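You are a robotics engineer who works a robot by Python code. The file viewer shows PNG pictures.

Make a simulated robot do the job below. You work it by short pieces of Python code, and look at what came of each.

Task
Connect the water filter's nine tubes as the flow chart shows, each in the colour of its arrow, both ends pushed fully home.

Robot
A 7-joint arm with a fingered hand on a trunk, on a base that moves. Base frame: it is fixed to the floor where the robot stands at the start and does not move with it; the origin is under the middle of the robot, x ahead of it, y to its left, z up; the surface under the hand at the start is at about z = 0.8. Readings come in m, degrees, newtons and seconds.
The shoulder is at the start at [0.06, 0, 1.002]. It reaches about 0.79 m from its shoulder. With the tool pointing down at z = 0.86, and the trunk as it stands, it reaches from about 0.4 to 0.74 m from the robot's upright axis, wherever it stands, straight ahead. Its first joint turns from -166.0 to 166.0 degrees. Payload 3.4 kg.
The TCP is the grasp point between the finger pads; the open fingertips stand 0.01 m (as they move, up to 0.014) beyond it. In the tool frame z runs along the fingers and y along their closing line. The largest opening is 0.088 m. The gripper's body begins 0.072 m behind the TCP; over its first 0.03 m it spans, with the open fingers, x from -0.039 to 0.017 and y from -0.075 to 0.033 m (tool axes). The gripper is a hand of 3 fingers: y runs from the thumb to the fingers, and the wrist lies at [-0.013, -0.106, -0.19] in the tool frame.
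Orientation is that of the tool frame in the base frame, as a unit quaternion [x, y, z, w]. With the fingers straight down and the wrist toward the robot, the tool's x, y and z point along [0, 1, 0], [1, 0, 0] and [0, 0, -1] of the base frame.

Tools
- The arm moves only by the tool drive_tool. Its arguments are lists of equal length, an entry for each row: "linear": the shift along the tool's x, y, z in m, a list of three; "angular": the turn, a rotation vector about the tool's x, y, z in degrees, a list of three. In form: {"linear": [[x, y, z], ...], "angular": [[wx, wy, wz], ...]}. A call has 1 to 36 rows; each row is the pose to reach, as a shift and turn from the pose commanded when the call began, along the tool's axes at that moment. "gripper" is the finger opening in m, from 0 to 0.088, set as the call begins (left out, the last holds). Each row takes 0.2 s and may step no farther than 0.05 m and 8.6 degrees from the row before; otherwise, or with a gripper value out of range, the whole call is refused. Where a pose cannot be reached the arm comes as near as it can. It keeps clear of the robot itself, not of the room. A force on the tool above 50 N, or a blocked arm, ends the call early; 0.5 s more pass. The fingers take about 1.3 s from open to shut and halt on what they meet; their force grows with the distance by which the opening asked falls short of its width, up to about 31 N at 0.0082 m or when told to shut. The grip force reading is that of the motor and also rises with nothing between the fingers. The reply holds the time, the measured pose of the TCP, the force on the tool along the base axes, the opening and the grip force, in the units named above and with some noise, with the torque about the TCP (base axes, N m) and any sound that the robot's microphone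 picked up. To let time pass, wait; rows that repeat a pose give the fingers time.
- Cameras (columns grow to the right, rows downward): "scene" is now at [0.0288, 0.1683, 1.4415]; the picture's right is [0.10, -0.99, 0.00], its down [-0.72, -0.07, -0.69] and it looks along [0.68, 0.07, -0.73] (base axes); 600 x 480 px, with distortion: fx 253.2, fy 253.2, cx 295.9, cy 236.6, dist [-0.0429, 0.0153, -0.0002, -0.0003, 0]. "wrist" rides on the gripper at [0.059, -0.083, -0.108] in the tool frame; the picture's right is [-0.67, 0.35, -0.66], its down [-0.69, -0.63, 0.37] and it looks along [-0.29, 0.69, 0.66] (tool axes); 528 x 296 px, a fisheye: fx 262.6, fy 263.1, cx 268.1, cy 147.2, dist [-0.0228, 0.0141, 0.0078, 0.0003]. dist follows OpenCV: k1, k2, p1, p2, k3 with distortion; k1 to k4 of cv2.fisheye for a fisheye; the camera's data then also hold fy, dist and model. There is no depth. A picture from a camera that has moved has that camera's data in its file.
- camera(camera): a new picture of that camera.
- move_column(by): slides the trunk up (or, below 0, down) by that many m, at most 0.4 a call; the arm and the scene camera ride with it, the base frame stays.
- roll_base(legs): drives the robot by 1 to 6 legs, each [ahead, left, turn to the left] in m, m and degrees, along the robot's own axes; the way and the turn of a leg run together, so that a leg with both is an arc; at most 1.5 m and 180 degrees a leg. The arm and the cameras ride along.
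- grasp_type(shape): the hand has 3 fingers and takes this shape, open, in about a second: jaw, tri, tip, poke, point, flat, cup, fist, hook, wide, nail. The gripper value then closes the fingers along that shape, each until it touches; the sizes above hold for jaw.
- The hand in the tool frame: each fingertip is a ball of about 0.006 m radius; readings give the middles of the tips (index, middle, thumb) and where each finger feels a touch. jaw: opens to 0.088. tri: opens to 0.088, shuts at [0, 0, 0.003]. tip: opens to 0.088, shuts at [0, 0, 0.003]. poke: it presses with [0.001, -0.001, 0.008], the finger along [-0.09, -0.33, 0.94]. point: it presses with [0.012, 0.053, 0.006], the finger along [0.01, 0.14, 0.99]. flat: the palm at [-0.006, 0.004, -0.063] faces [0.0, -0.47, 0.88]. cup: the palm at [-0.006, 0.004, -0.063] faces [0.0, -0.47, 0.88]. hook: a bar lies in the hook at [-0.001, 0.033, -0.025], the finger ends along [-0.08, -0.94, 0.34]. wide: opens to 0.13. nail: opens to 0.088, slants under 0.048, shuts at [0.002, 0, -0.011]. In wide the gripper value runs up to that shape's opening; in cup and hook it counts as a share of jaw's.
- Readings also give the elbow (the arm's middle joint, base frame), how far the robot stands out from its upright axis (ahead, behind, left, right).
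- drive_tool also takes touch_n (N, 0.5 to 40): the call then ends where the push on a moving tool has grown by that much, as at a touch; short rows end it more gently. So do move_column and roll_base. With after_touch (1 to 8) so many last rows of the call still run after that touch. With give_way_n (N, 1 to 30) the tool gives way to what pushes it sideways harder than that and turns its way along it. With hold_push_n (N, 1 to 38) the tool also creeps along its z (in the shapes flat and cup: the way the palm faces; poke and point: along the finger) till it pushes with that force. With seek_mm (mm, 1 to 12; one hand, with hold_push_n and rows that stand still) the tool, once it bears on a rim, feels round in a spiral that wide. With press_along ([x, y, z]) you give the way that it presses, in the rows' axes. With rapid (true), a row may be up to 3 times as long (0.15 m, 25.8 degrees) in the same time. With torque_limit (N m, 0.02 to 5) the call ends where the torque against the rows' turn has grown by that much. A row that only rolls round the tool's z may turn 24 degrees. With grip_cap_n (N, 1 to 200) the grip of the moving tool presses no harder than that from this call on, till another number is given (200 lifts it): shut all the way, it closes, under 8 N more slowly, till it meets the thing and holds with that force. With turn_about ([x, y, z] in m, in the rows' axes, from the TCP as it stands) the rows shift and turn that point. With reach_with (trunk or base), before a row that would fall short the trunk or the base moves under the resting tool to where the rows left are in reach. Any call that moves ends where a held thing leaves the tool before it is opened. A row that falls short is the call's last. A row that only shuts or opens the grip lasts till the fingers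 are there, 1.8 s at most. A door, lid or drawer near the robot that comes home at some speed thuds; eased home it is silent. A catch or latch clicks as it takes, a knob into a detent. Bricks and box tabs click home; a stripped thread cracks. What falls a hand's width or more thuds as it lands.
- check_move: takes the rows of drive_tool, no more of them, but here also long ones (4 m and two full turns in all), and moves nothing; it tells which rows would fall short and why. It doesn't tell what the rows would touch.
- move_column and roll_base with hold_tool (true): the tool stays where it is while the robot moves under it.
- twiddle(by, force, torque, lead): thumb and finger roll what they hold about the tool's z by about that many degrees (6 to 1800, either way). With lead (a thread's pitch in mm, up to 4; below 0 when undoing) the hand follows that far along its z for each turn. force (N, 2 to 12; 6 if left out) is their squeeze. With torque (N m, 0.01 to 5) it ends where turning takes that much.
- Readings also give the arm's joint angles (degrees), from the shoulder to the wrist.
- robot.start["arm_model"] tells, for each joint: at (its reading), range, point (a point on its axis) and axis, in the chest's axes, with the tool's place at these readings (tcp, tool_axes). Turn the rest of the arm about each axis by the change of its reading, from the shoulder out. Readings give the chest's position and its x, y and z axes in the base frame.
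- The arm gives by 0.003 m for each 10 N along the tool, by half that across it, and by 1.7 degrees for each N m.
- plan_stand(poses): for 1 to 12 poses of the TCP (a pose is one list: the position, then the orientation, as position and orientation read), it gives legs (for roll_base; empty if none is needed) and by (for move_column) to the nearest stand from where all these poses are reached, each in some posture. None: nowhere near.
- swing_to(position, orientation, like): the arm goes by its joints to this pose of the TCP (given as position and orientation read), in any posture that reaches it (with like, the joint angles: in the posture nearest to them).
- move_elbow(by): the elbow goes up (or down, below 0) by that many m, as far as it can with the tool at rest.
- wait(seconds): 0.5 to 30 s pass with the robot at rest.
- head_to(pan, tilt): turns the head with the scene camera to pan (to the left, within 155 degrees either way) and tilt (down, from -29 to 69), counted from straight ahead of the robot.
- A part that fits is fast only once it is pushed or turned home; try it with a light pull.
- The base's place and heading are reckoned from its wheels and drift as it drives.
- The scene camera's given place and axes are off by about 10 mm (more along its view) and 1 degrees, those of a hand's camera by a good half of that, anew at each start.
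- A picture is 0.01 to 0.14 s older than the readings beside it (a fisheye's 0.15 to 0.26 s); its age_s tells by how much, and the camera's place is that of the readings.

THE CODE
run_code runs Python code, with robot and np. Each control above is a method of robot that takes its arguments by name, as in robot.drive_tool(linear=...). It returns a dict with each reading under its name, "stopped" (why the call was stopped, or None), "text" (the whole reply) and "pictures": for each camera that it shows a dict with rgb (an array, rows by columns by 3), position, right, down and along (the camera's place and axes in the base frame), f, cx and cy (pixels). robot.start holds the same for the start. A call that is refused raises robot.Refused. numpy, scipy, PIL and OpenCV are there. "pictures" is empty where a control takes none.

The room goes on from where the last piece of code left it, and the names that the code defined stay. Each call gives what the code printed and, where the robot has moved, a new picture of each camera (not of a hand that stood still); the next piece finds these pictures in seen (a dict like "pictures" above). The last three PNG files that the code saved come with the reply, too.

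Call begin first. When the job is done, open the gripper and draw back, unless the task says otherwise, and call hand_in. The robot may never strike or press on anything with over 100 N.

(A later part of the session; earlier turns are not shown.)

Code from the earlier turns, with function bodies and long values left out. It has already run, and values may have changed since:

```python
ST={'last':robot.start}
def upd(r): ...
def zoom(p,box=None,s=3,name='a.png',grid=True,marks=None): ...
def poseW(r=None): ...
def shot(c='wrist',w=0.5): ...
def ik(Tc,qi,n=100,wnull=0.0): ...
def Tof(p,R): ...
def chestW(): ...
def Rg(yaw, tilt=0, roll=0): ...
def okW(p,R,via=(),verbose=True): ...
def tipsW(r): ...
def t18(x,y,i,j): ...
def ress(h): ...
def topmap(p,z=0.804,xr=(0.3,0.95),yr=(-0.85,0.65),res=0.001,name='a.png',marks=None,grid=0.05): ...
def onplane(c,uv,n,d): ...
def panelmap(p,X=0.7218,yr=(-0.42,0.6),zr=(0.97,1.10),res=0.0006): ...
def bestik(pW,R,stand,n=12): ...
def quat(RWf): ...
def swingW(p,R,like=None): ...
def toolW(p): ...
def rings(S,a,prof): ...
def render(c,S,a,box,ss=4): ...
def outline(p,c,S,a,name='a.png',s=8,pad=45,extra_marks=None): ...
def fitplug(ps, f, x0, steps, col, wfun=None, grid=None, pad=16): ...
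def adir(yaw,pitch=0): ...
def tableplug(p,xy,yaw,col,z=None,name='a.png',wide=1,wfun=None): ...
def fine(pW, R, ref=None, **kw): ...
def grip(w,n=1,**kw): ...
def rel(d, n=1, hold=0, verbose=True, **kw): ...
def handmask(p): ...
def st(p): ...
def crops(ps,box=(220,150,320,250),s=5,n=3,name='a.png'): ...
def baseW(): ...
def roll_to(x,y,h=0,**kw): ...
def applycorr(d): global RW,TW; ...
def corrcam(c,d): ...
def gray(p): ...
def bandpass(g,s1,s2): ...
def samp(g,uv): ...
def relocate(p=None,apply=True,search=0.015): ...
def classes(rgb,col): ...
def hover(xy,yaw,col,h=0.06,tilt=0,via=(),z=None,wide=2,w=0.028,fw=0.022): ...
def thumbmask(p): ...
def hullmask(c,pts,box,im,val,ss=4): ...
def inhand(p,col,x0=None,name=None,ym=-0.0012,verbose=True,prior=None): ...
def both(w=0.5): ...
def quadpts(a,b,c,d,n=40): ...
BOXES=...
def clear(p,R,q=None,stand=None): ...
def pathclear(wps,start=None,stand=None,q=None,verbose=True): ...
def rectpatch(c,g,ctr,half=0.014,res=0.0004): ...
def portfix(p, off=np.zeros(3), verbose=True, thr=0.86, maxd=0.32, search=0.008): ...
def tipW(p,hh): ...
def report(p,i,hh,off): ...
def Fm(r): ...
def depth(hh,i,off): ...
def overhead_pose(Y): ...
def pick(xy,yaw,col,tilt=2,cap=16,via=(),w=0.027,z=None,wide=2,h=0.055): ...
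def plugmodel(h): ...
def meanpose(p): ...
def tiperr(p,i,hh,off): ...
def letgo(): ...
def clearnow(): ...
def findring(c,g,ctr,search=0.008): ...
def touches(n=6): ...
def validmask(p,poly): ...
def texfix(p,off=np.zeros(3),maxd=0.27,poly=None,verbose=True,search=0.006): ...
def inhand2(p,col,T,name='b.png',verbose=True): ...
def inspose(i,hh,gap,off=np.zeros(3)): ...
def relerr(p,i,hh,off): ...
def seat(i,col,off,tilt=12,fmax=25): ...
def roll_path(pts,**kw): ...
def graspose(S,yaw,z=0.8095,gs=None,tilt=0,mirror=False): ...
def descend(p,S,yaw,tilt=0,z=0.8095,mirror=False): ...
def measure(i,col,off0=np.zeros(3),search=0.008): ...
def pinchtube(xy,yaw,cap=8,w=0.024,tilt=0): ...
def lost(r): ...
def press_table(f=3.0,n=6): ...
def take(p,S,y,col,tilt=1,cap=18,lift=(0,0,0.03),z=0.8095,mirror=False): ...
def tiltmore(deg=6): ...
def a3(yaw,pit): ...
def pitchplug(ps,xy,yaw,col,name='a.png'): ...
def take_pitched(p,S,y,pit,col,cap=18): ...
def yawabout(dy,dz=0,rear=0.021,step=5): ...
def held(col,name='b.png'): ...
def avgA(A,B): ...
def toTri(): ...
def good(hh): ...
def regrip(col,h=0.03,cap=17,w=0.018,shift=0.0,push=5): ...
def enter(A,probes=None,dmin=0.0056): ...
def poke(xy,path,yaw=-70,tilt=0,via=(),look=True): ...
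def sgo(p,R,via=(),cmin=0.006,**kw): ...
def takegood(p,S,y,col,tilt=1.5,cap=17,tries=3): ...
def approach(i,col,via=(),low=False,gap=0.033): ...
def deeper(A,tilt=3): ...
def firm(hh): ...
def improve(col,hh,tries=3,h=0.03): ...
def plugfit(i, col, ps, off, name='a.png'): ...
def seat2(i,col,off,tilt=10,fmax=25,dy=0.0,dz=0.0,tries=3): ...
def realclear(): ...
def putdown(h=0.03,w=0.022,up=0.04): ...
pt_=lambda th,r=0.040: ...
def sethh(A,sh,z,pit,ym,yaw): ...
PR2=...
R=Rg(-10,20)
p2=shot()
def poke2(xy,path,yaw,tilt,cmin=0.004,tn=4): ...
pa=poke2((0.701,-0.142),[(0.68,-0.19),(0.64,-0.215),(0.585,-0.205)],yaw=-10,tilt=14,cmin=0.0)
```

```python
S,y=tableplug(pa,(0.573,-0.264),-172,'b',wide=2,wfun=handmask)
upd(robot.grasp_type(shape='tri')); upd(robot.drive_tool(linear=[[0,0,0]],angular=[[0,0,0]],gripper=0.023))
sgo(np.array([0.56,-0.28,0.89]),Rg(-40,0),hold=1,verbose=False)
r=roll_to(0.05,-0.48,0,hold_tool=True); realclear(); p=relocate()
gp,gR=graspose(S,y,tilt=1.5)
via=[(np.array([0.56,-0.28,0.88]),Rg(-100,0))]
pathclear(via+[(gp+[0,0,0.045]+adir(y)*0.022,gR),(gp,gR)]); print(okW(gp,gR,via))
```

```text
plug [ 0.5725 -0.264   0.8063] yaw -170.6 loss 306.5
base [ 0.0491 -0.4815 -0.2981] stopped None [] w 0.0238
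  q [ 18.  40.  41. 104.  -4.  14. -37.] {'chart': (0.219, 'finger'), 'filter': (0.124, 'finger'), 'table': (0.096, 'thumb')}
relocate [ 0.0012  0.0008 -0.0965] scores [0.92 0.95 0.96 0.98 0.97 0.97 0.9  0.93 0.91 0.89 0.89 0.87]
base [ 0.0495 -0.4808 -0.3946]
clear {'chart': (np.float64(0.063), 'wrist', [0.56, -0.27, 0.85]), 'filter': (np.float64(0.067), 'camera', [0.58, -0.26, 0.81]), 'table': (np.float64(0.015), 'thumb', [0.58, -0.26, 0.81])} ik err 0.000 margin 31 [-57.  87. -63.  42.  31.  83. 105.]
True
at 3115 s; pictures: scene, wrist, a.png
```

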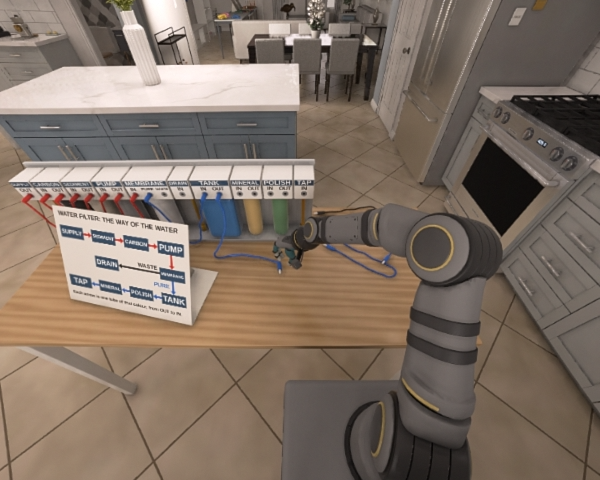

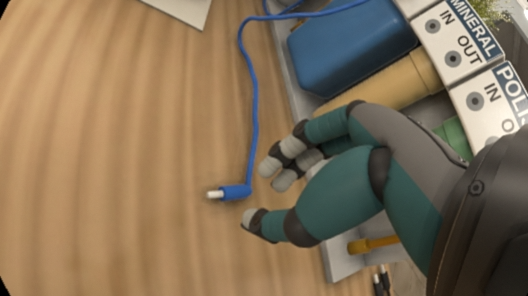

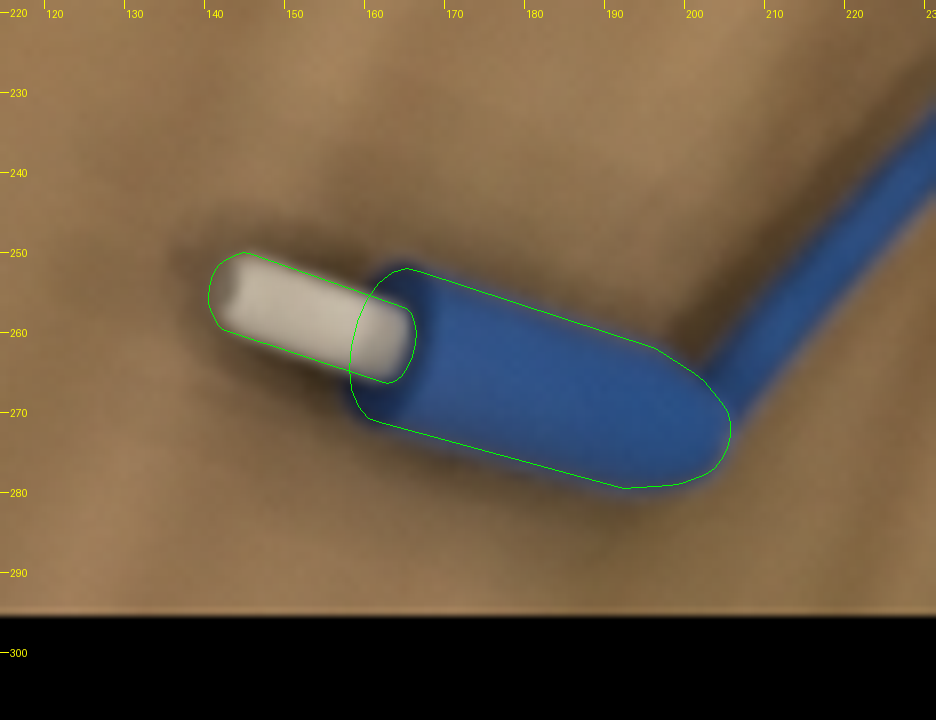

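```python
r=roll_to(0.10,-0.46,0,hold_tool=True); realclear()
sgo(*via[0],hold=1,verbose=False); realclear()
sgo(np.array([0.555,-0.275,0.87]),Rg(-145,1),hold=1,verbose=False); realclear()
p,S,y=hover(S[:2],y,'b',h=0.045,tilt=1.5,w=0.023); realclear()
hh=take(p,S,y,'b',tilt=1.5,cap=17)
hh=improve('b',hh); realclear()
```

```text
base [ 0.1008 -0.4599 -0.0116] stopped None [] w 0.0238
  q [ 30.  33.  49. 118.  -2.   9. -40.] {'chart': (0.22, 'finger'), 'filter': (0.123, 'finger'), 'table': (0.096, 'thumb')}
  q [-86.  43. -61. 120.  42.  13.  12.] {'chart': (0.138, 'camera'), 'filter': (0.117, 'finger'), 'table': (0.086, 'thumb')}
  q [-93.  76. -77. 100.  43.  56.  66.] {'chart': (0.102, 'wrist'), 'filter': (0.134, 'finger'), 'table': (0.075, 'thumb')}
t=3122.4 p=[ 0.628  -0.0282  0.8531] F=[-0.4, 0.2, 1.0] w=0.0238 ff=0.0 q=[-81.1, 82.2, -76.3, 80.7, 42.0, 77.4, 90.7] stopped=None err mm [-0.4  0.3 -1.4] deg 0.2 ["joints allow a turn about the tool's z of: [80.0, -90.0]"]
plug [ 0.5866 -0.2615  0.8063] yaw -172.4 loss 137.7
  q [-81.  82. -76.  81.  42.  77.  91.] {'chart': (0.063, 'wrist'), 'filter': (0.089, 'camera'), 'table': (0.059, 'thumb')}
{'chart': (0.075, 'wrist'), 'filter': (0.05, 'camera'), 'table': (0.015, 'thumb')}
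  lateral err [1.6 0.8] h 0.0127
t=3126.4 W=[ 0.596  -0.2597  0.8106] F=[0.1 0.4 0.3] w=0.0225 ff=0.1 ['touch: [[0.0108, 0.0185, 0.0099], -, -]', "stopped in row 6: the force on the tool changed by as much as was asked; the commanded pose now lies on the row's line, as far along as the tool got"]
  on table z 0.8106 Fz 3.5 [None, None, [0.0033, -0.0211, 0.0094]]
  t=3132.0 w=0.0075 ff=17.0 ti
  in hand: shoulder -13.4 z 3.0 pitch 1.2 kink -101 | touch y -0.6 z 3.2 yaw 5.2 pitch 6.7 tip [-29.2  -3.2   3.9] loss 16
  grip good
  on table z 0.8129 Fz 6.1 [None, None, [0.0031, -0.0185, 0.0108]]
  closed w 0.0071 [[0.0075, 0.0104, 0.0028], [-0.0079, 0.0091, 0.0025], [0.0, -0.0107, 0.0029]]
  t=3144.4 w=0.0070 ff=17.6 ti
  in hand: shoulder -10.9 z 3.7 pitch 3.3 kink -101 | touch y -0.3 z 3.0 yaw 2.1 pitch 3.2 tip [-26.9  -1.3   4.4] loss 11
  GRIP DOUBTFUL
  on table z 0.8102 Fz 3.3 [[0.0109, 0.0142, 0.0105], None, [0.003, -0.0181, 0.0103]]
  closed w 0.0093 [[0.0079, 0.0091, 0.0027], [-0.0077, 0.0097, 0.0026], [-0.0006, -0.011, 0.0031]]
  t=3158.0 w=0.0091 ff=16.4 ti
  in hand: shoulder -11.7 z 3.1 pitch -0.1 kink -102 | touch y -1.2 z 2.5 yaw -1.3 pitch -3.3 tip [-27.7  -0.6   2.4] loss 13
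  grip good
  q [-71.  84. -72.  66.  39.  80.  96.] {'chart': (0.066, 'wrist'), 'filter': (0.051, 'camera'), 'table': (0.043, 'thumb')}
at 3158 s; pictures: scene, wrist, a.png, b.png
```

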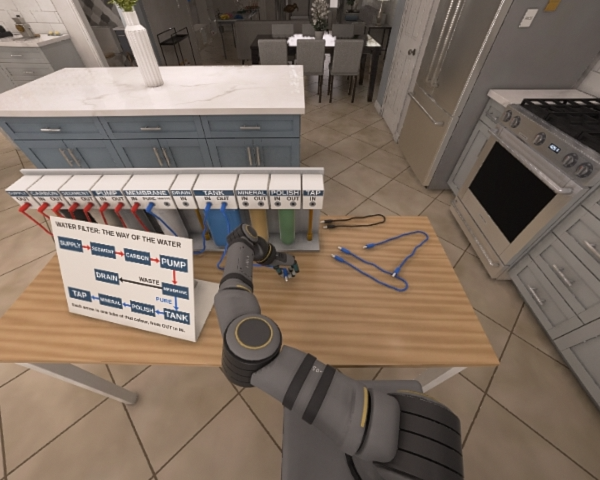

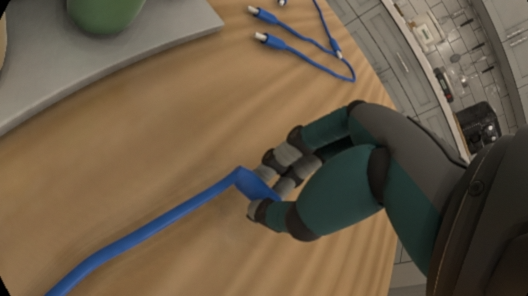

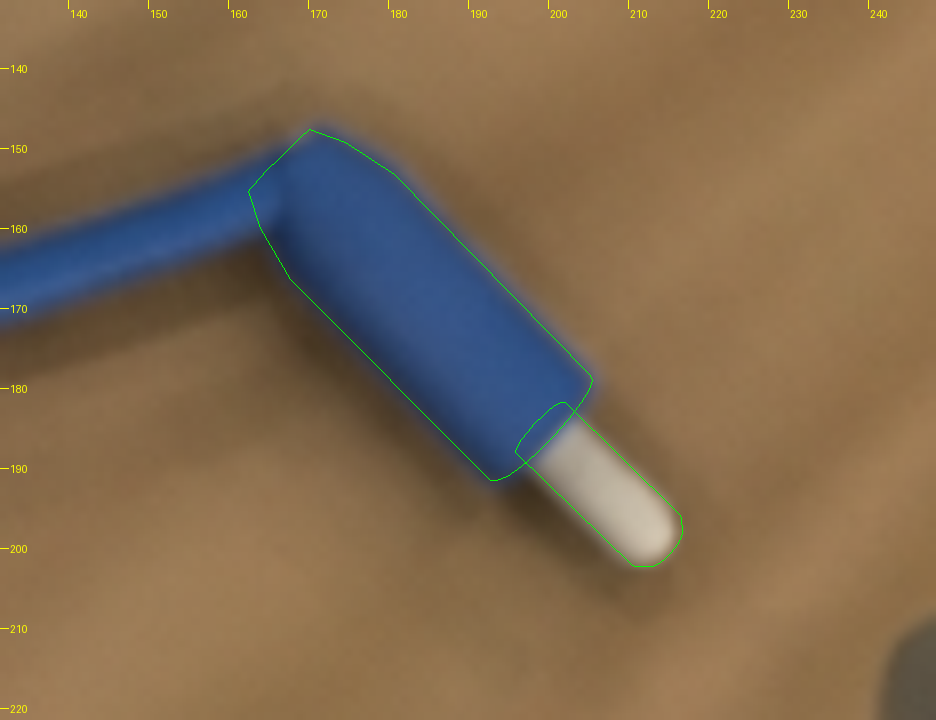

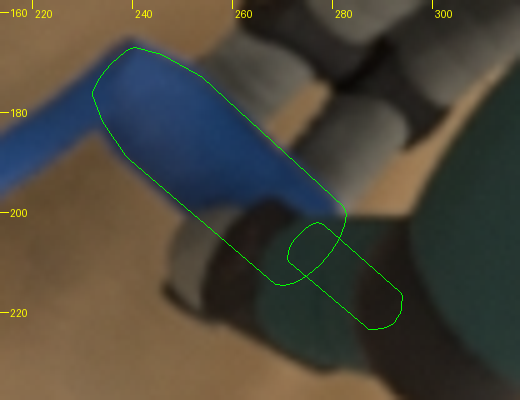

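```python
R=poseW()[1]
sgo(np.array([0.585,-0.265,1.04]),R,step=0.012,hold=1,verbose=False); realclear()
hh=held('b')
for yw in (-130,-90,-45,0):
    sgo(np.array([0.60,-0.255,1.06]),Rg(yw,0),step=0.012,astep=6,hold=1,verbose=False); realclear()
hh=held('b')
```

```text
q [-72.  65. -83.  62.  27.  97.  87.] {'chart': (0.148, 'flange'), 'filter': (0.09, 'camera'), 'table': (0.246, 'thumb')}
  t=3163.4 w=0.0086 ff=16.9 ti
  in hand: shoulder -12.1 z 3.8 pitch -1.9 kink -95 | touch y -1.2 z 2.9 yaw 2.3 pitch -18.7 tip [-28.1  -2.3   1.9] loss 14
  q [-87.  53. -85.  84.  24.  65.  52.] {'chart': (0.129, 'camera'), 'filter': (0.08, 'finger'), 'table': (0.267, 'thumb')}
  q [-91.  29. -78. 100.  23.  38.  11.] {'chart': (0.16, 'camera'), 'filter': (0.077, 'finger'), 'table': (0.266, 'thumb')}
  q [-57.  17. -46.  98.  44.  44. -54.] {'chart': (0.184, 'finger'), 'filter': (0.083, 'finger'), 'table': (0.266, 'thumb')}
  q [-36.  32. -34.  75.  56.  80. -96.] {'chart': (0.169, 'finger'), 'filter': (0.103, 'finger'), 'table': (0.264, 'thumb')}
  t=3173.0 w=0.0080 ff=17.2 ti
  in hand: shoulder -11.7 z 3.6 pitch -5.5 kink -88 | touch y -1.2 z 2.9 yaw -0.9 pitch -10.5 tip [-27.6  -0.8   0.7] loss 95
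at 3173 s; pictures: scene, wrist, b.png
```

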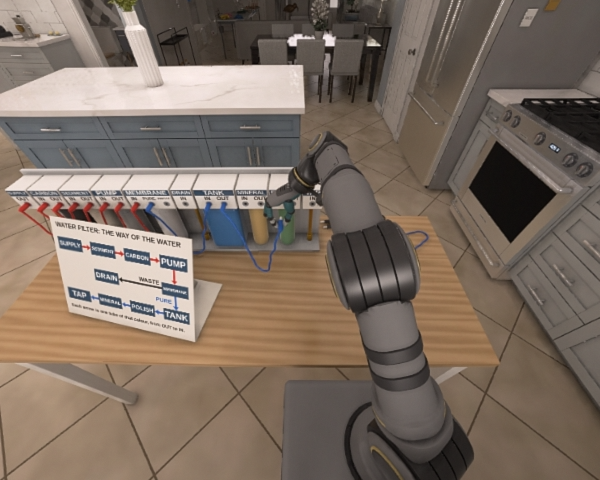

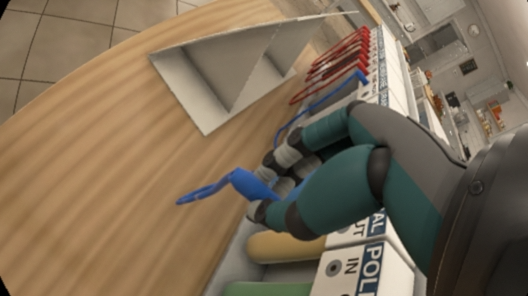

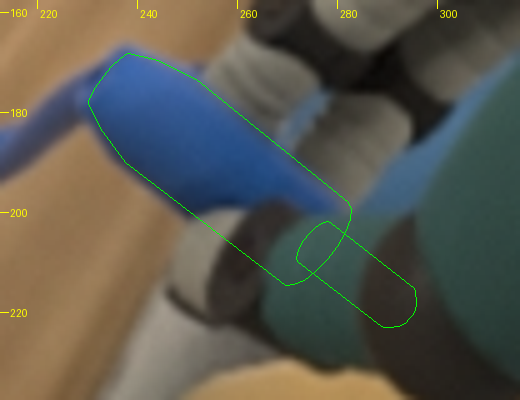

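```python
def topos():
    P,R=poseW(); Si=np.linalg.inv(chestW()); qc=np.array(ST['last']['joint angles'])
    if qc[2]>20: return
    for g in ([0,20,5,80,25,75,-78.],[25,30,45,80,5,72,-66.],[35,45,75,75,-12,72,-58.]):
        if g[2]<qc[2]+15: continue
        q1,e=ik(Si@Tof(P,R),np.array(g),n=100)
        try: swingW(P,R,like=q1)
        except robot.Refused as ex: print(ex)
    realclear()
sgo(np.array([0.585,-0.255,1.07]),Rg(0,0),step=0.012,hold=1,verbose=False)
topos()
r=roll_to(0.15,-0.44,0,hold_tool=True); realclear(); p=relocate()
A=approach(15,'b')
print(A['off'],A['hh'],ST['last']['width'])
```

```text
t=3175.8 p=[ 0.6468 -0.008   1.0716] F=[1.1, 0.9, -0.7] w=0.0080 ff=16.6 q=[-3.6, 24.5, 12.7, 79.2, 32.4, 69.3, -85.0] stopped=None ['touch: [[0.007, 0.0062, 0.0039], [-0.008, 0.0063, 0.0028], [0.0002, -0.0085, 0.0014]]']
t=3177.4 p=[ 0.6472 -0.0075  1.0712] F=[0.4, 0.3, -0.6] w=0.0080 ff=16.5 q=[21.2, 31.5, 48.9, 79.5, 12.2, 64.6, -73.7] stopped=None ['touch: [[0.0074, 0.0058, 0.004], [-0.0083, 0.0061, 0.0021], [-0.0004, -0.0086, 0.0022]]']
t=3178.8 p=[ 0.6468 -0.008   1.0715] F=[-0.7, -0.5, -0.4] w=0.0080 ff=17.1 q=[32.6, 44.0, 73.2, 79.4, -10.6, 64.6, -60.2] stopped=None ['touch: [[0.0083, 0.0058, 0.0044], [-0.0075, 0.0053, 0.0016], [-0.0008, -0.008, 0.0018]]']
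  q [ 33.  44.  73.  79. -11.  65. -60.] {'chart': (0.167, 'finger'), 'filter': (0.12, 'finger'), 'table': (0.277, 'thumb')}
base [ 0.1484 -0.4395  0.1065] stopped None ['touch: [[0.0087, 0.0061, 0.0037], [-0.0076, 0.0058, 0.0033], [0.0009, -0.0079, 0.0025]]'] w 0.0073
  q [ 49.  38.  84.  96.  -6.  60. -62.] {'chart': (0.167, 'finger'), 'filter': (0.123, 'finger'), 'table': (0.276, 'thumb')}
relocate [ 0.0006 -0.0009 -0.0127] scores [0.57 0.25 0.77 0.97 0.96 0.94 0.88 0.93 0.93 0.92 0.9  0.88]
base [ 0.1489 -0.4405  0.0938]
clear {'chart': (np.float64(0.17), 'finger', [0.6, -0.25, 1.08]), 'filter': (np.float64(0.043), 'palm', [0.66, -0.24, 1.03]), 'table': (np.float64(0.232), 'thumb', [0.66, -0.24, 1.03])} ik err 0.000 margin 43 [ 29.  51.  69.  76. -14.  63. -63.]
  texfix mm [ 3.  -0.3  0.6] n 2439 rms 0.31
  in hand: shoulder -11.2 z 4.0 pitch -8.5 kink -80 | touch y -1.3 z 3.1 yaw 0.5 pitch -4.6 tip [-27.   -1.6   0.2] loss 55
[ 0.003  -0.0003  0.0006] {'S': array([-0.0111, -0.0014,  0.002 ]), 'a': array([-0.9933, -0.008 , -0.1156]), 'x': array([ -0.0112,   0.004 ,  -8.5043, -79.6135]), 'loss': np.float64(54.960594177246094)} 0.0076
at 3186 s; pictures: scene, wrist, b.png, a.png
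```

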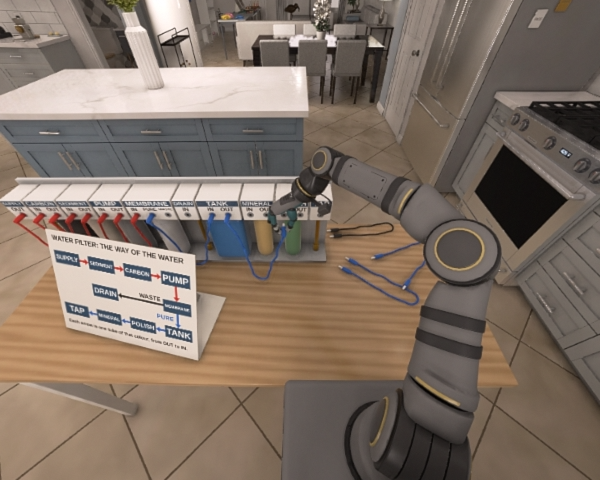

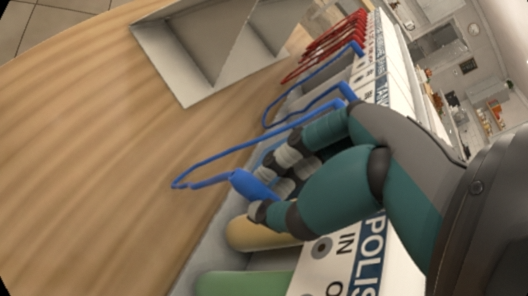

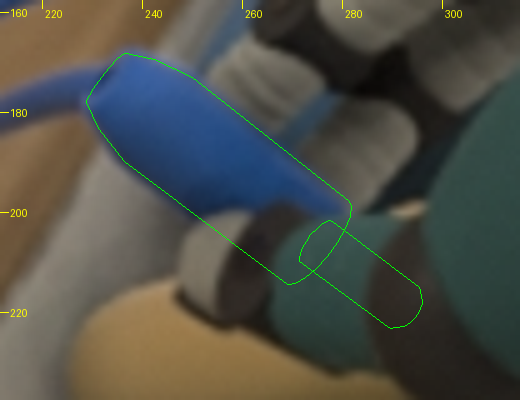

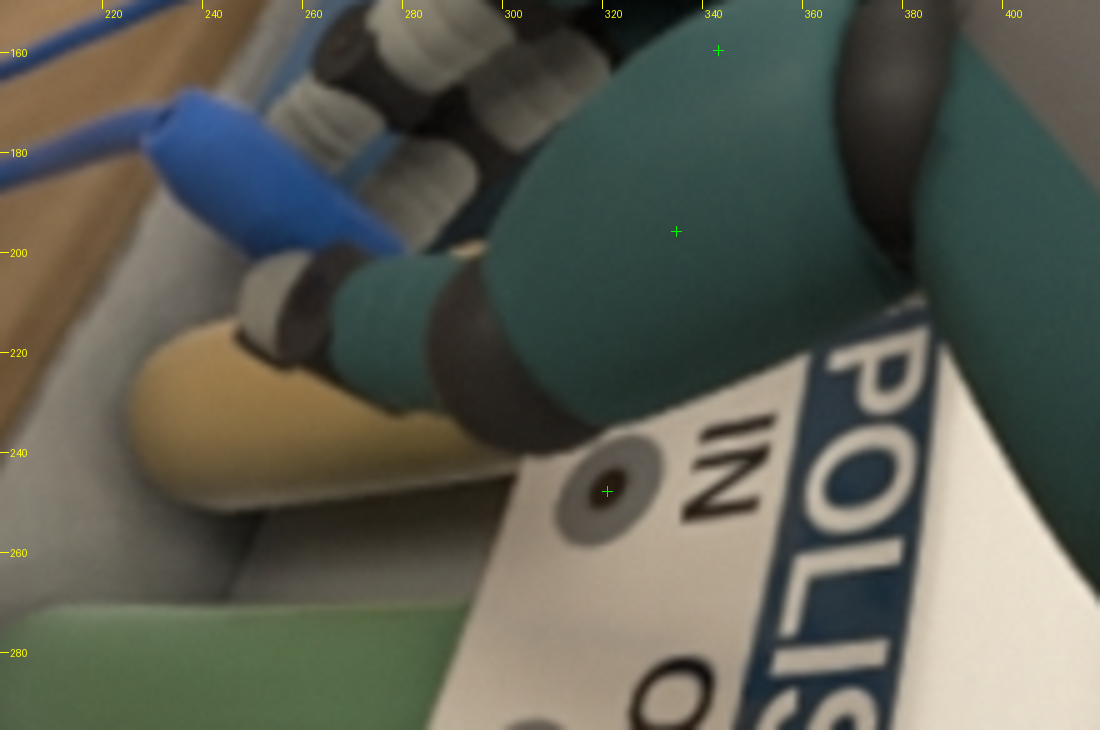

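```python
sethh(A,-11.2,3.3,-4.5,-1.3,0)
ok=enter(A,probes=PR2[:6]); print(ok)
```

```text
[-27.1162  -1.3      1.1659]
  at gap [[-6.3, 4.1, -2.7], [-6.3, 4.1, -2.7]]
  probe [-0.8  1.8] tip-port [ 5.4  1.8 -0.3] [-0.5  0.7  0.5] touch w 0.0075
  probe [-0.5 -0.5] tip-port [ 1.3  2.5 -2.8] [-1.7  0.4  0.3] touch w 0.0078
  probe [1.5 1.8] tip-port [2.9 4.1 0.4] [-0.1  0.4 -0.6] touch w 0.0073
  probe [-0.5  3.8] tip-port [2.7 1.3 1.6] [-0.6 -0.4 -0. ] touch w 0.0075
  probe [-2.8  1. ] tip-port [ 5.8  0.3 -1.3] [-0.1  0.9  0.5] touch w 0.0071
    7.2 [-2.9 -0.6  0.7] ;    7.8 [-5.7  0.1  0.1] ;    7.9 [-8.  -0.9 -0.2] ;
  final tip-port [ 8.1  0.3 -0.1] w 0.0069
  probe [ 1.5 -0.7] tip-port [ 4.   4.2 -2.1] [-0.9 -0.2 -0.2] touch w 0.0074
  NOT IN
False
at 3218 s; pictures: scene, wrist, b.png, c.png
```

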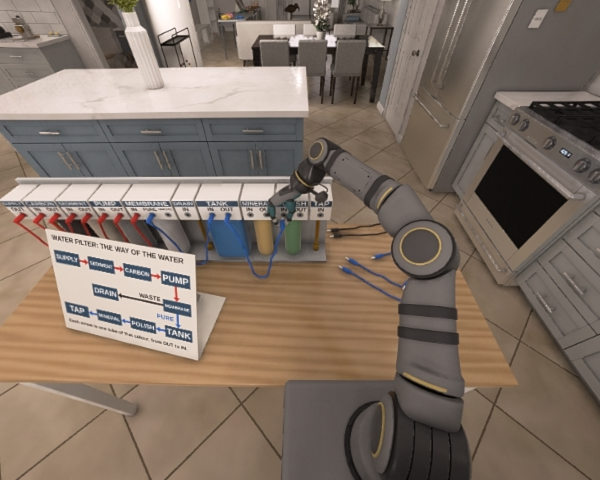

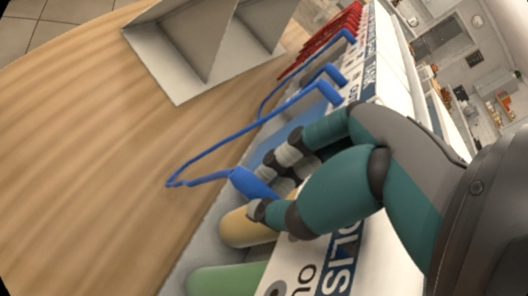

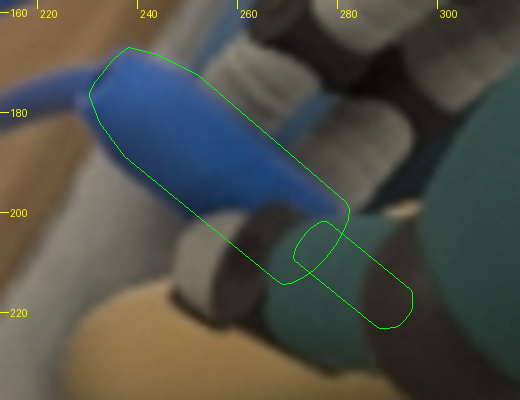

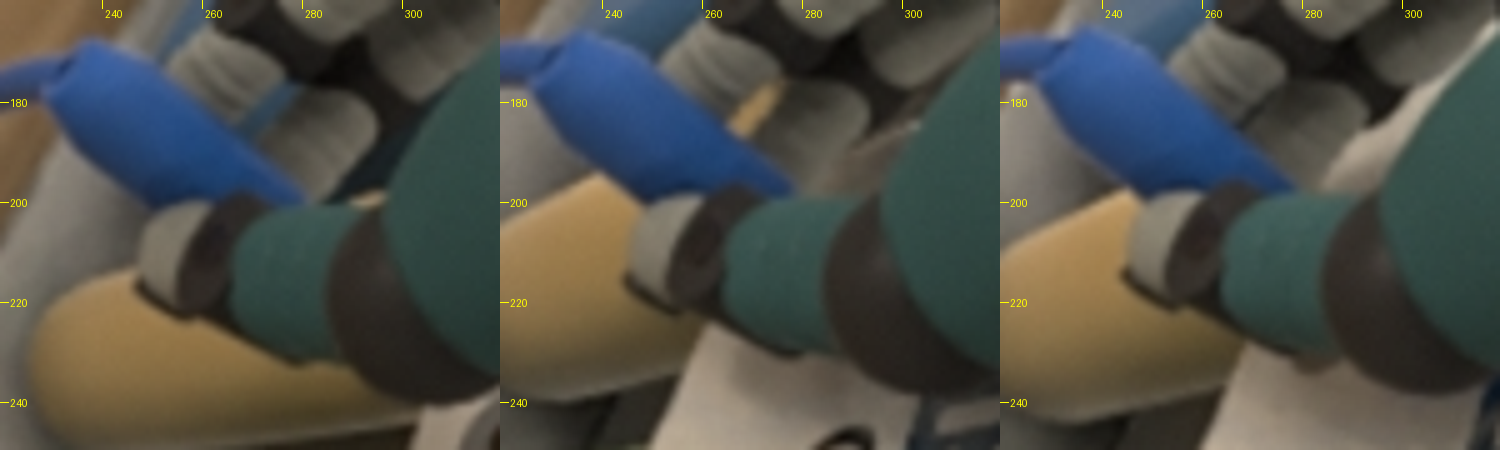

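```python
def dep(A):
    p=shot(); return (relerr(p,A['i'],A['hh'],A['off'])+depth(A['hh'],A['i'],A['off'])/1000)/2
def goin(A,y,z):
    for k in range(2):
        e=dep(A); print('  pre',(e*1000).round(1)); rel([-0.003-e[0],y/1000-e[1],z/1000-e[2]],1,hold=1,verbose=False)
    r=rel([0.010,0,0],9,touch_n=2.5,verbose=False); e=dep(A); print('  probe',(e*1000).round(1),Fm(ST['last']).round(1)); return e
e=goin(A,0.7,-0.5)
if e[0]>0.005:
    tiltmore(4); deeper(A,tilt=4)
    print(dep(A)*1000)
p=shot(); crops([A['p'],p],box=(220,160,320,250),name='c.png',n=2)
```

```text
pre [-7.8  3.6 -2.5]
  pre [-0.8  0.3 -1.7]
  probe [5.6 1.8 1.9] [-1.5 -1.5 -1.3]
  tilted F [-1.3 -1.  -1.2] w 0.0069 [5.1 1.9 1.1]
  tilted F [-2.9 -0.7 -1.6] w 0.0062 [6.7 2.6 4.1]
  [6.1 1.4 4.5] [-4.1 -0.5 -1.3] 0.0068
  [6.7 1.8 4.9] [-4.9 -1.1 -1.7] 0.0067
  [6.6 2.7 5.3] [-4.6 -0.6 -1.1] 0.0067
[7.8308 1.9561 5.0872]
at 3229 s; pictures: scene, wrist, c.png
```

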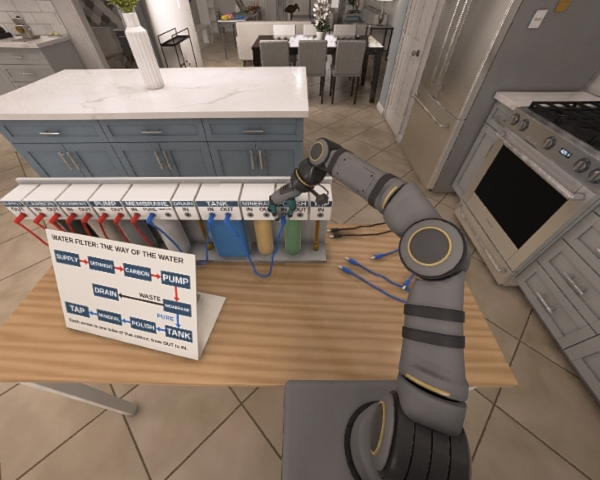

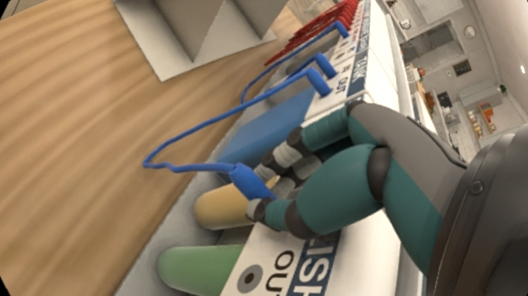

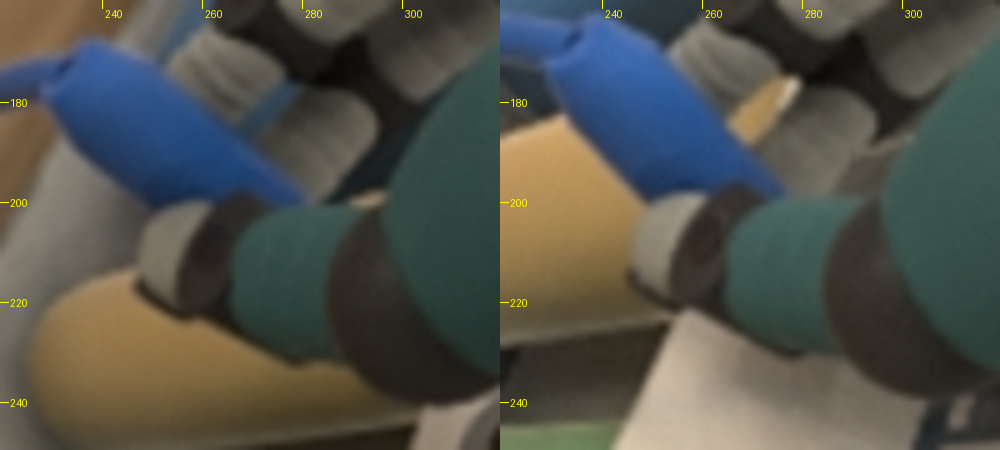

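```python
def pushin(A,n=8,fmax=7.5,dmax=15):
    F=Fm(rel([0,0,0],1,hold=2,verbose=False))
    for k in range(n):
        r=rel([0.0013,np.clip(F[1]*0.0003,-0.0006,0.0006),np.clip((F[2]+0.2)*0.0003,-0.0006,0.0006)],1,hold=2,verbose=False); F=Fm(r); d=depth(A['hh'],A['i'],A['off'])
        print('  ',d.round(1),F.round(1),r['width'])
        if F[0]<-fmax or d[0]>dmax: break
pushin(A)
print(dep(A)*1000)
p=shot(); crops([A['p'],p],box=(220,160,320,250),name='c.png',n=2)
```

```text
[9.1 1.2 5.9] [-5.3 -1.3 -1.8] 0.0068
   [11.6  3.6  4.5] [-5.2 -1.  -1.6] 0.0071
   [12.2  3.6  4.4] [-7.3 -1.2 -0.6] 0.0078
   [11.7  2.1  5.1] [-8.  -1.3 -0.5] 0.0078
[12.5443  1.2713  4.238 ]
at 3234 s; pictures: scene, wrist, c.png
```

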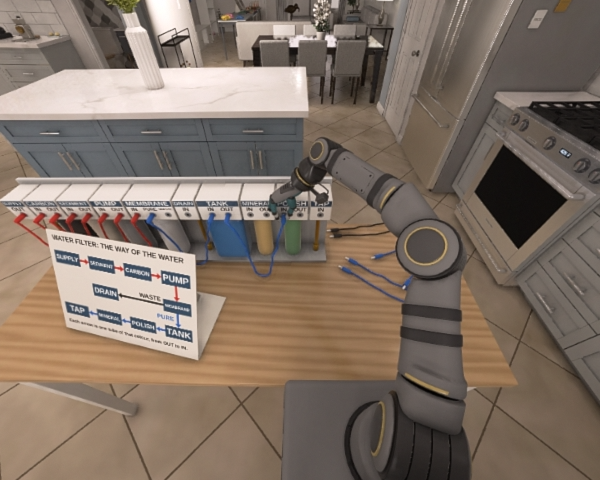

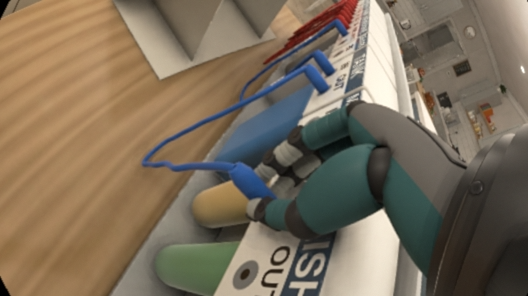

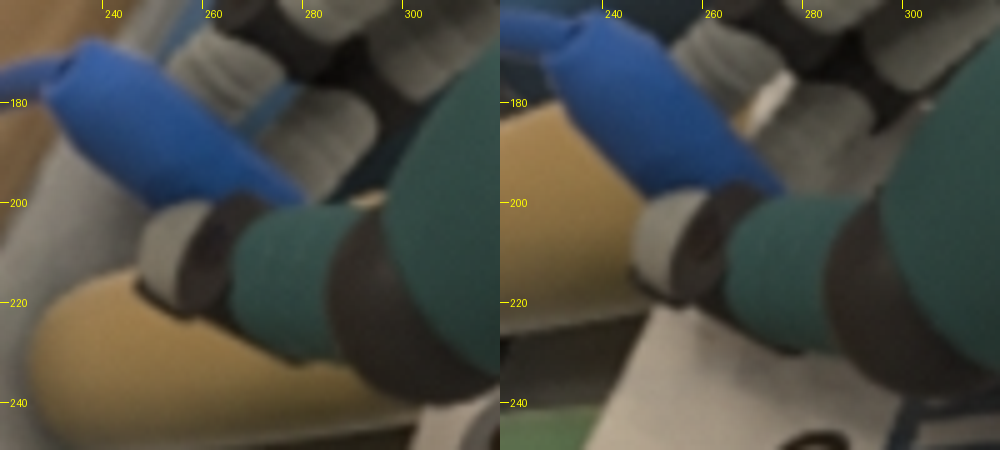

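```python
letgo()
p=shot(); zoom(p,(150,150,330,296),s=5,name='a.png')
res=seat2(15,'b',A['off']*[1,1,0.3],dy=0.0005,dz=0.0003,fmax=26)
```

```text
tips [[1.1, 2.5, 3.2], [-0.7, -4.2, 2.6]]
  texfix mm [ 2.5  1.5 -1.2] n 1868 rms 0.22
  to axis [  0.7   2.6 -19.5]
  contact at [-46.2   2.7   1.2] touch
-1.1:3/0/-0  -0.3:3/-0/-0  0.3:5/-0/-0  1.5:6/-0/-0  2.2:9/-0/0  2.5:11/-0/-0  3.7:12/0/0  3.2:13/0/0  6.1:12/0/0  6.5:10/1/-0 ['heard: snap'] 8.4:11/-0/0  8.6:12/-0/0  8.7:13/-0/1  7.6:16/1/-0  7.8:19/-0/0  7.9:20/-0/0  8.0:23/1/-0  9.8:26/-0/-0  9.8:29/-0/0  
  F [-28.6  -0.    0. ] SNAP
at 3269 s; pictures: scene, wrist, a.png, c.png
```

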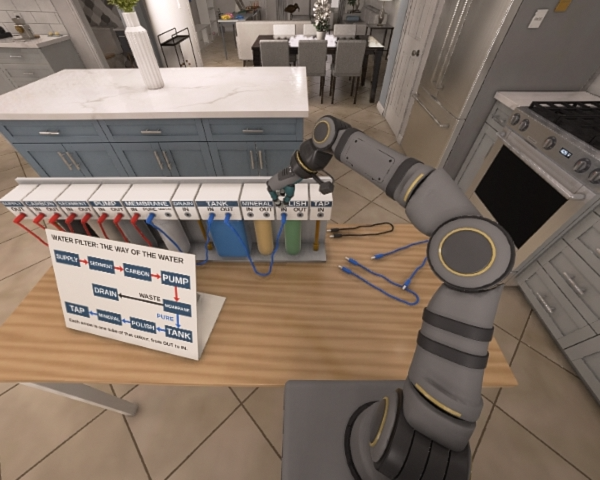

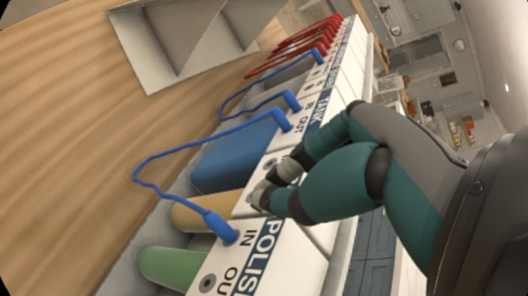

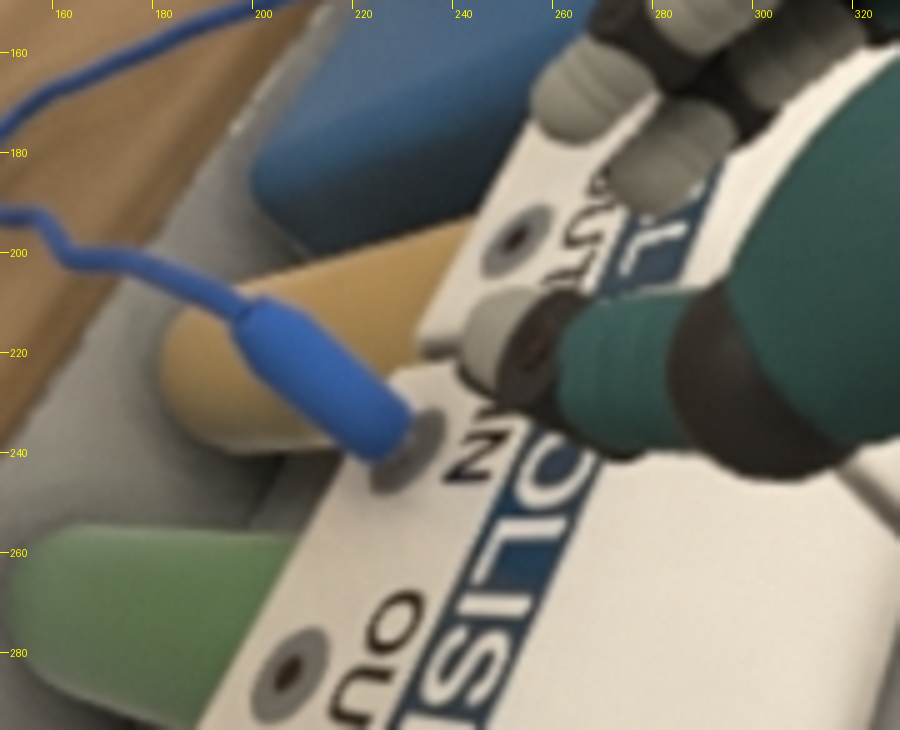

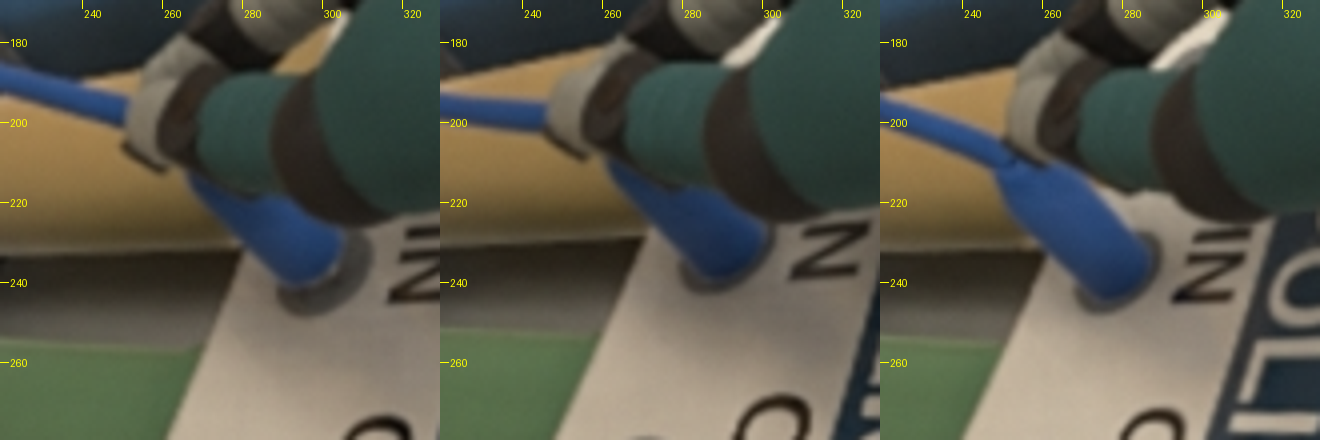

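```python
toTri()
sgo(np.array([0.63,-0.36,1.12]),Rg(0,0),hold=1,verbose=False)
r=roll_to(0.085,-0.58,0,touch_n=8); p=relocate(); realclear(); print(poseW()[0])
sgo(np.array([0.66,-0.49,0.92]),Rg(-30,0),via=[(np.array([0.62,-0.49,1.05]),Rg(-15,0))],hold=1,verbose=False); realclear()
p=shot(); topmap(p,z=0.804,xr=(0.55,0.78),yr=(-0.62,-0.36),res=0.0003,name='a.png',grid=0.02)
```

```text
base [ 0.0841 -0.5838  0.081 ] stopped None [] w 0.0232
relocate [-0.0011  0.0021 -0.0715] scores [0.95 0.91 0.96 0.97 0.97 0.94 0.91 0.93 0.91 0.87 0.   0.  ]
base [ 0.0834 -0.5825  0.0095]
  q [ 51.  39.  75.  76.  -2.  80. -74.] {'chart': (0.421, 'finger'), 'filter': (0.182, 'finger'), 'table': (0.326, 'thumb')}
[ 0.5643 -0.5069  1.1201]
  q [ 34.  54.  52.  82. -10.  39. -57.] {'chart': (0.423, 'finger'), 'filter': (0.088, 'finger'), 'table': (0.125, 'thumb')}
at 3281 s; pictures: scene, wrist, a.png
```

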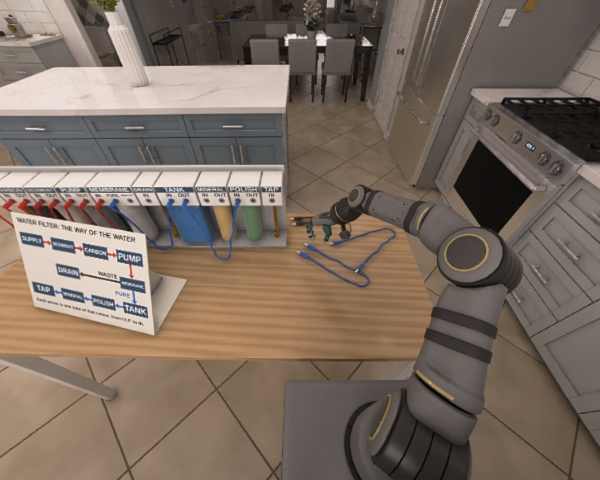

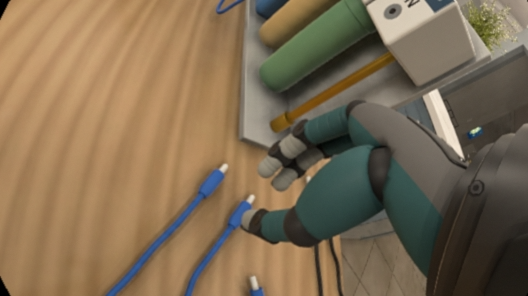

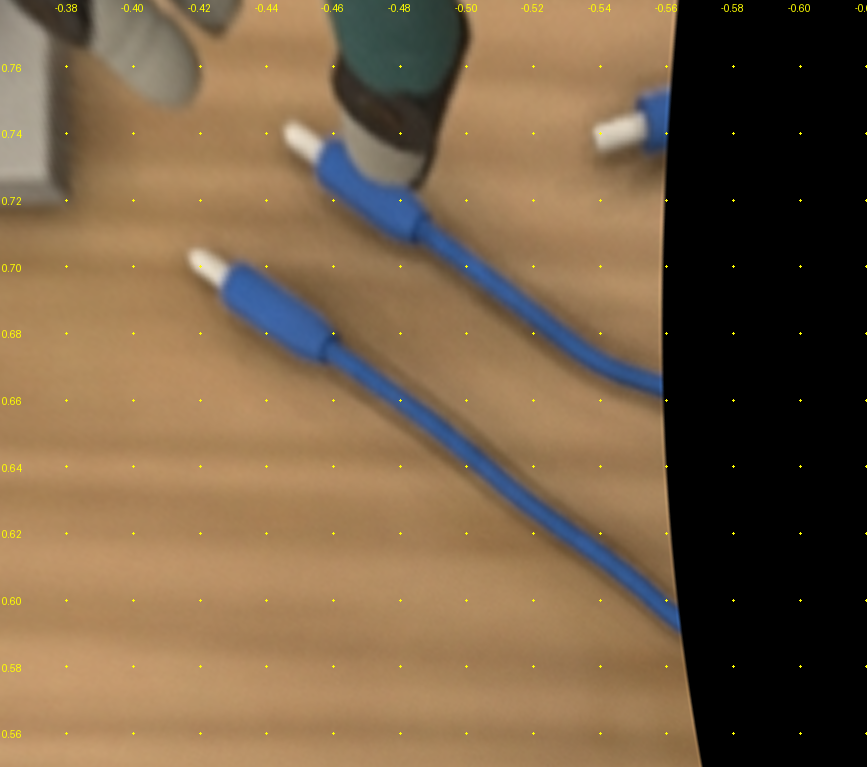

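```python
pa=poke2((0.678,-0.485),[(0.645,-0.462),(0.608,-0.44)],yaw=-30,tilt=0,cmin=0.008)
```

```text
clear {'chart': (np.float64(0.396), 'finger', [0.61, -0.44, 0.81]), 'filter': (np.float64(0.066), 'finger', [0.66, -0.48, 0.81]), 'table': (np.float64(0.014), 'thumb', [0.61, -0.44, 0.81])} ik err 0.000 margin 48 [ 30.  59.  46.  97. -13.  18. -56.]
t=3286.9 W=[ 0.6791 -0.4901  0.8089] F=[-0.4  0.2  2. ] w=0.0003 ff=0.1 ['touch: [[0.0038, 0.0031, 0.009], -, -]', "stopped in row 6: the force on the tool changed by as much as was asked; the commanded pose now lies on the row's line, as far along as the tool got"]
at 3295 s; pictures: scene, wrist, b.png, a.png
```

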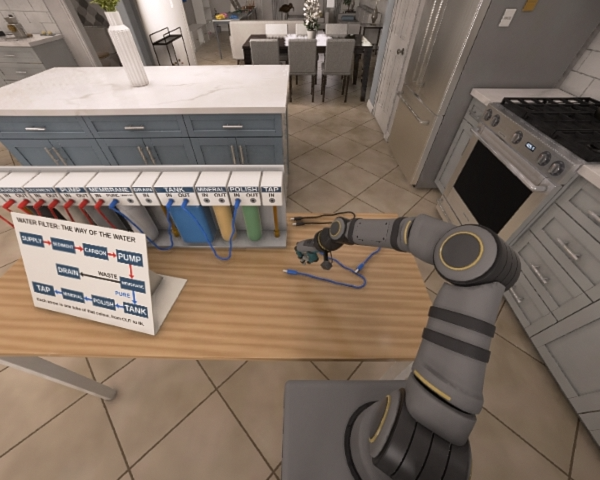

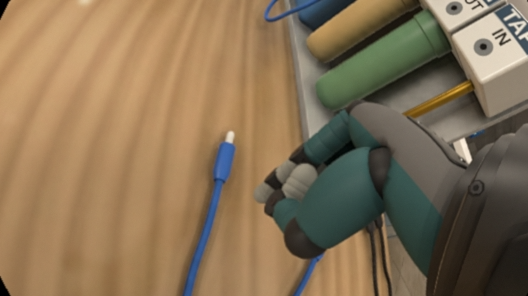

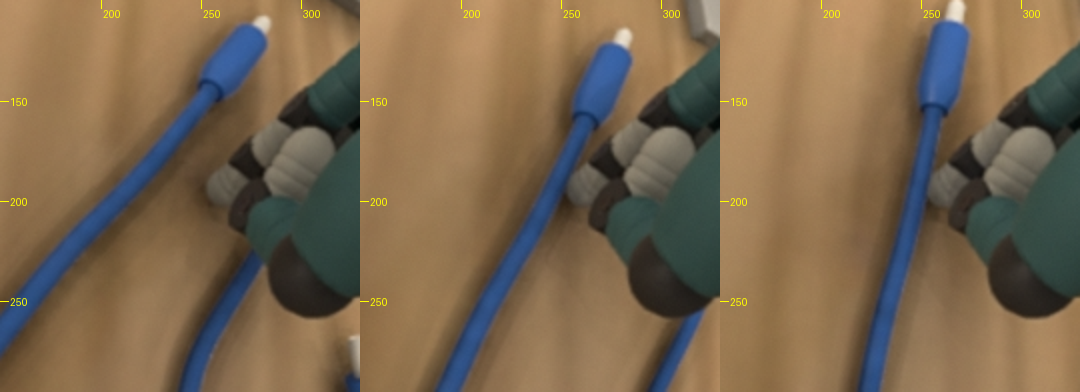

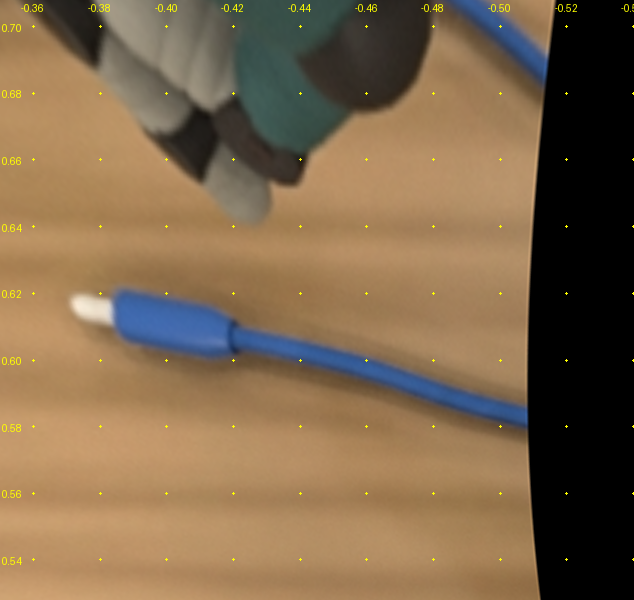

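```python
upd(robot.grasp_type(shape='tri')); upd(robot.drive_tool(linear=[[0,0,0]],angular=[[0,0,0]],gripper=0.024))
r=roll_to(0.03,-0.58,0,hold_tool=True); realclear()
sgo(np.array([0.59,-0.49,0.86]),Rg(-103,0),hold=1,verbose=False); realclear()
p=shot(); topmap(p,z=0.803,xr=(0.53,0.68),yr=(-0.54,-0.35),res=0.0003,name='a.png',grid=0.02)
```

```text
base [ 0.0293 -0.5802  0.1351] stopped None [] w 0.0246
  q [ 26.  59.  47.  82. -12.  31. -55.] {'chart': (0.381, 'finger'), 'filter': (0.098, 'finger'), 'table': (0.067, 'thumb')}
  q [-43.  42. -35. 104.  18.   8.  19.] {'chart': (0.343, 'camera'), 'filter': (0.151, 'finger'), 'table': (0.065, 'thumb')}
at 3303 s; pictures: scene, wrist, a.png
```

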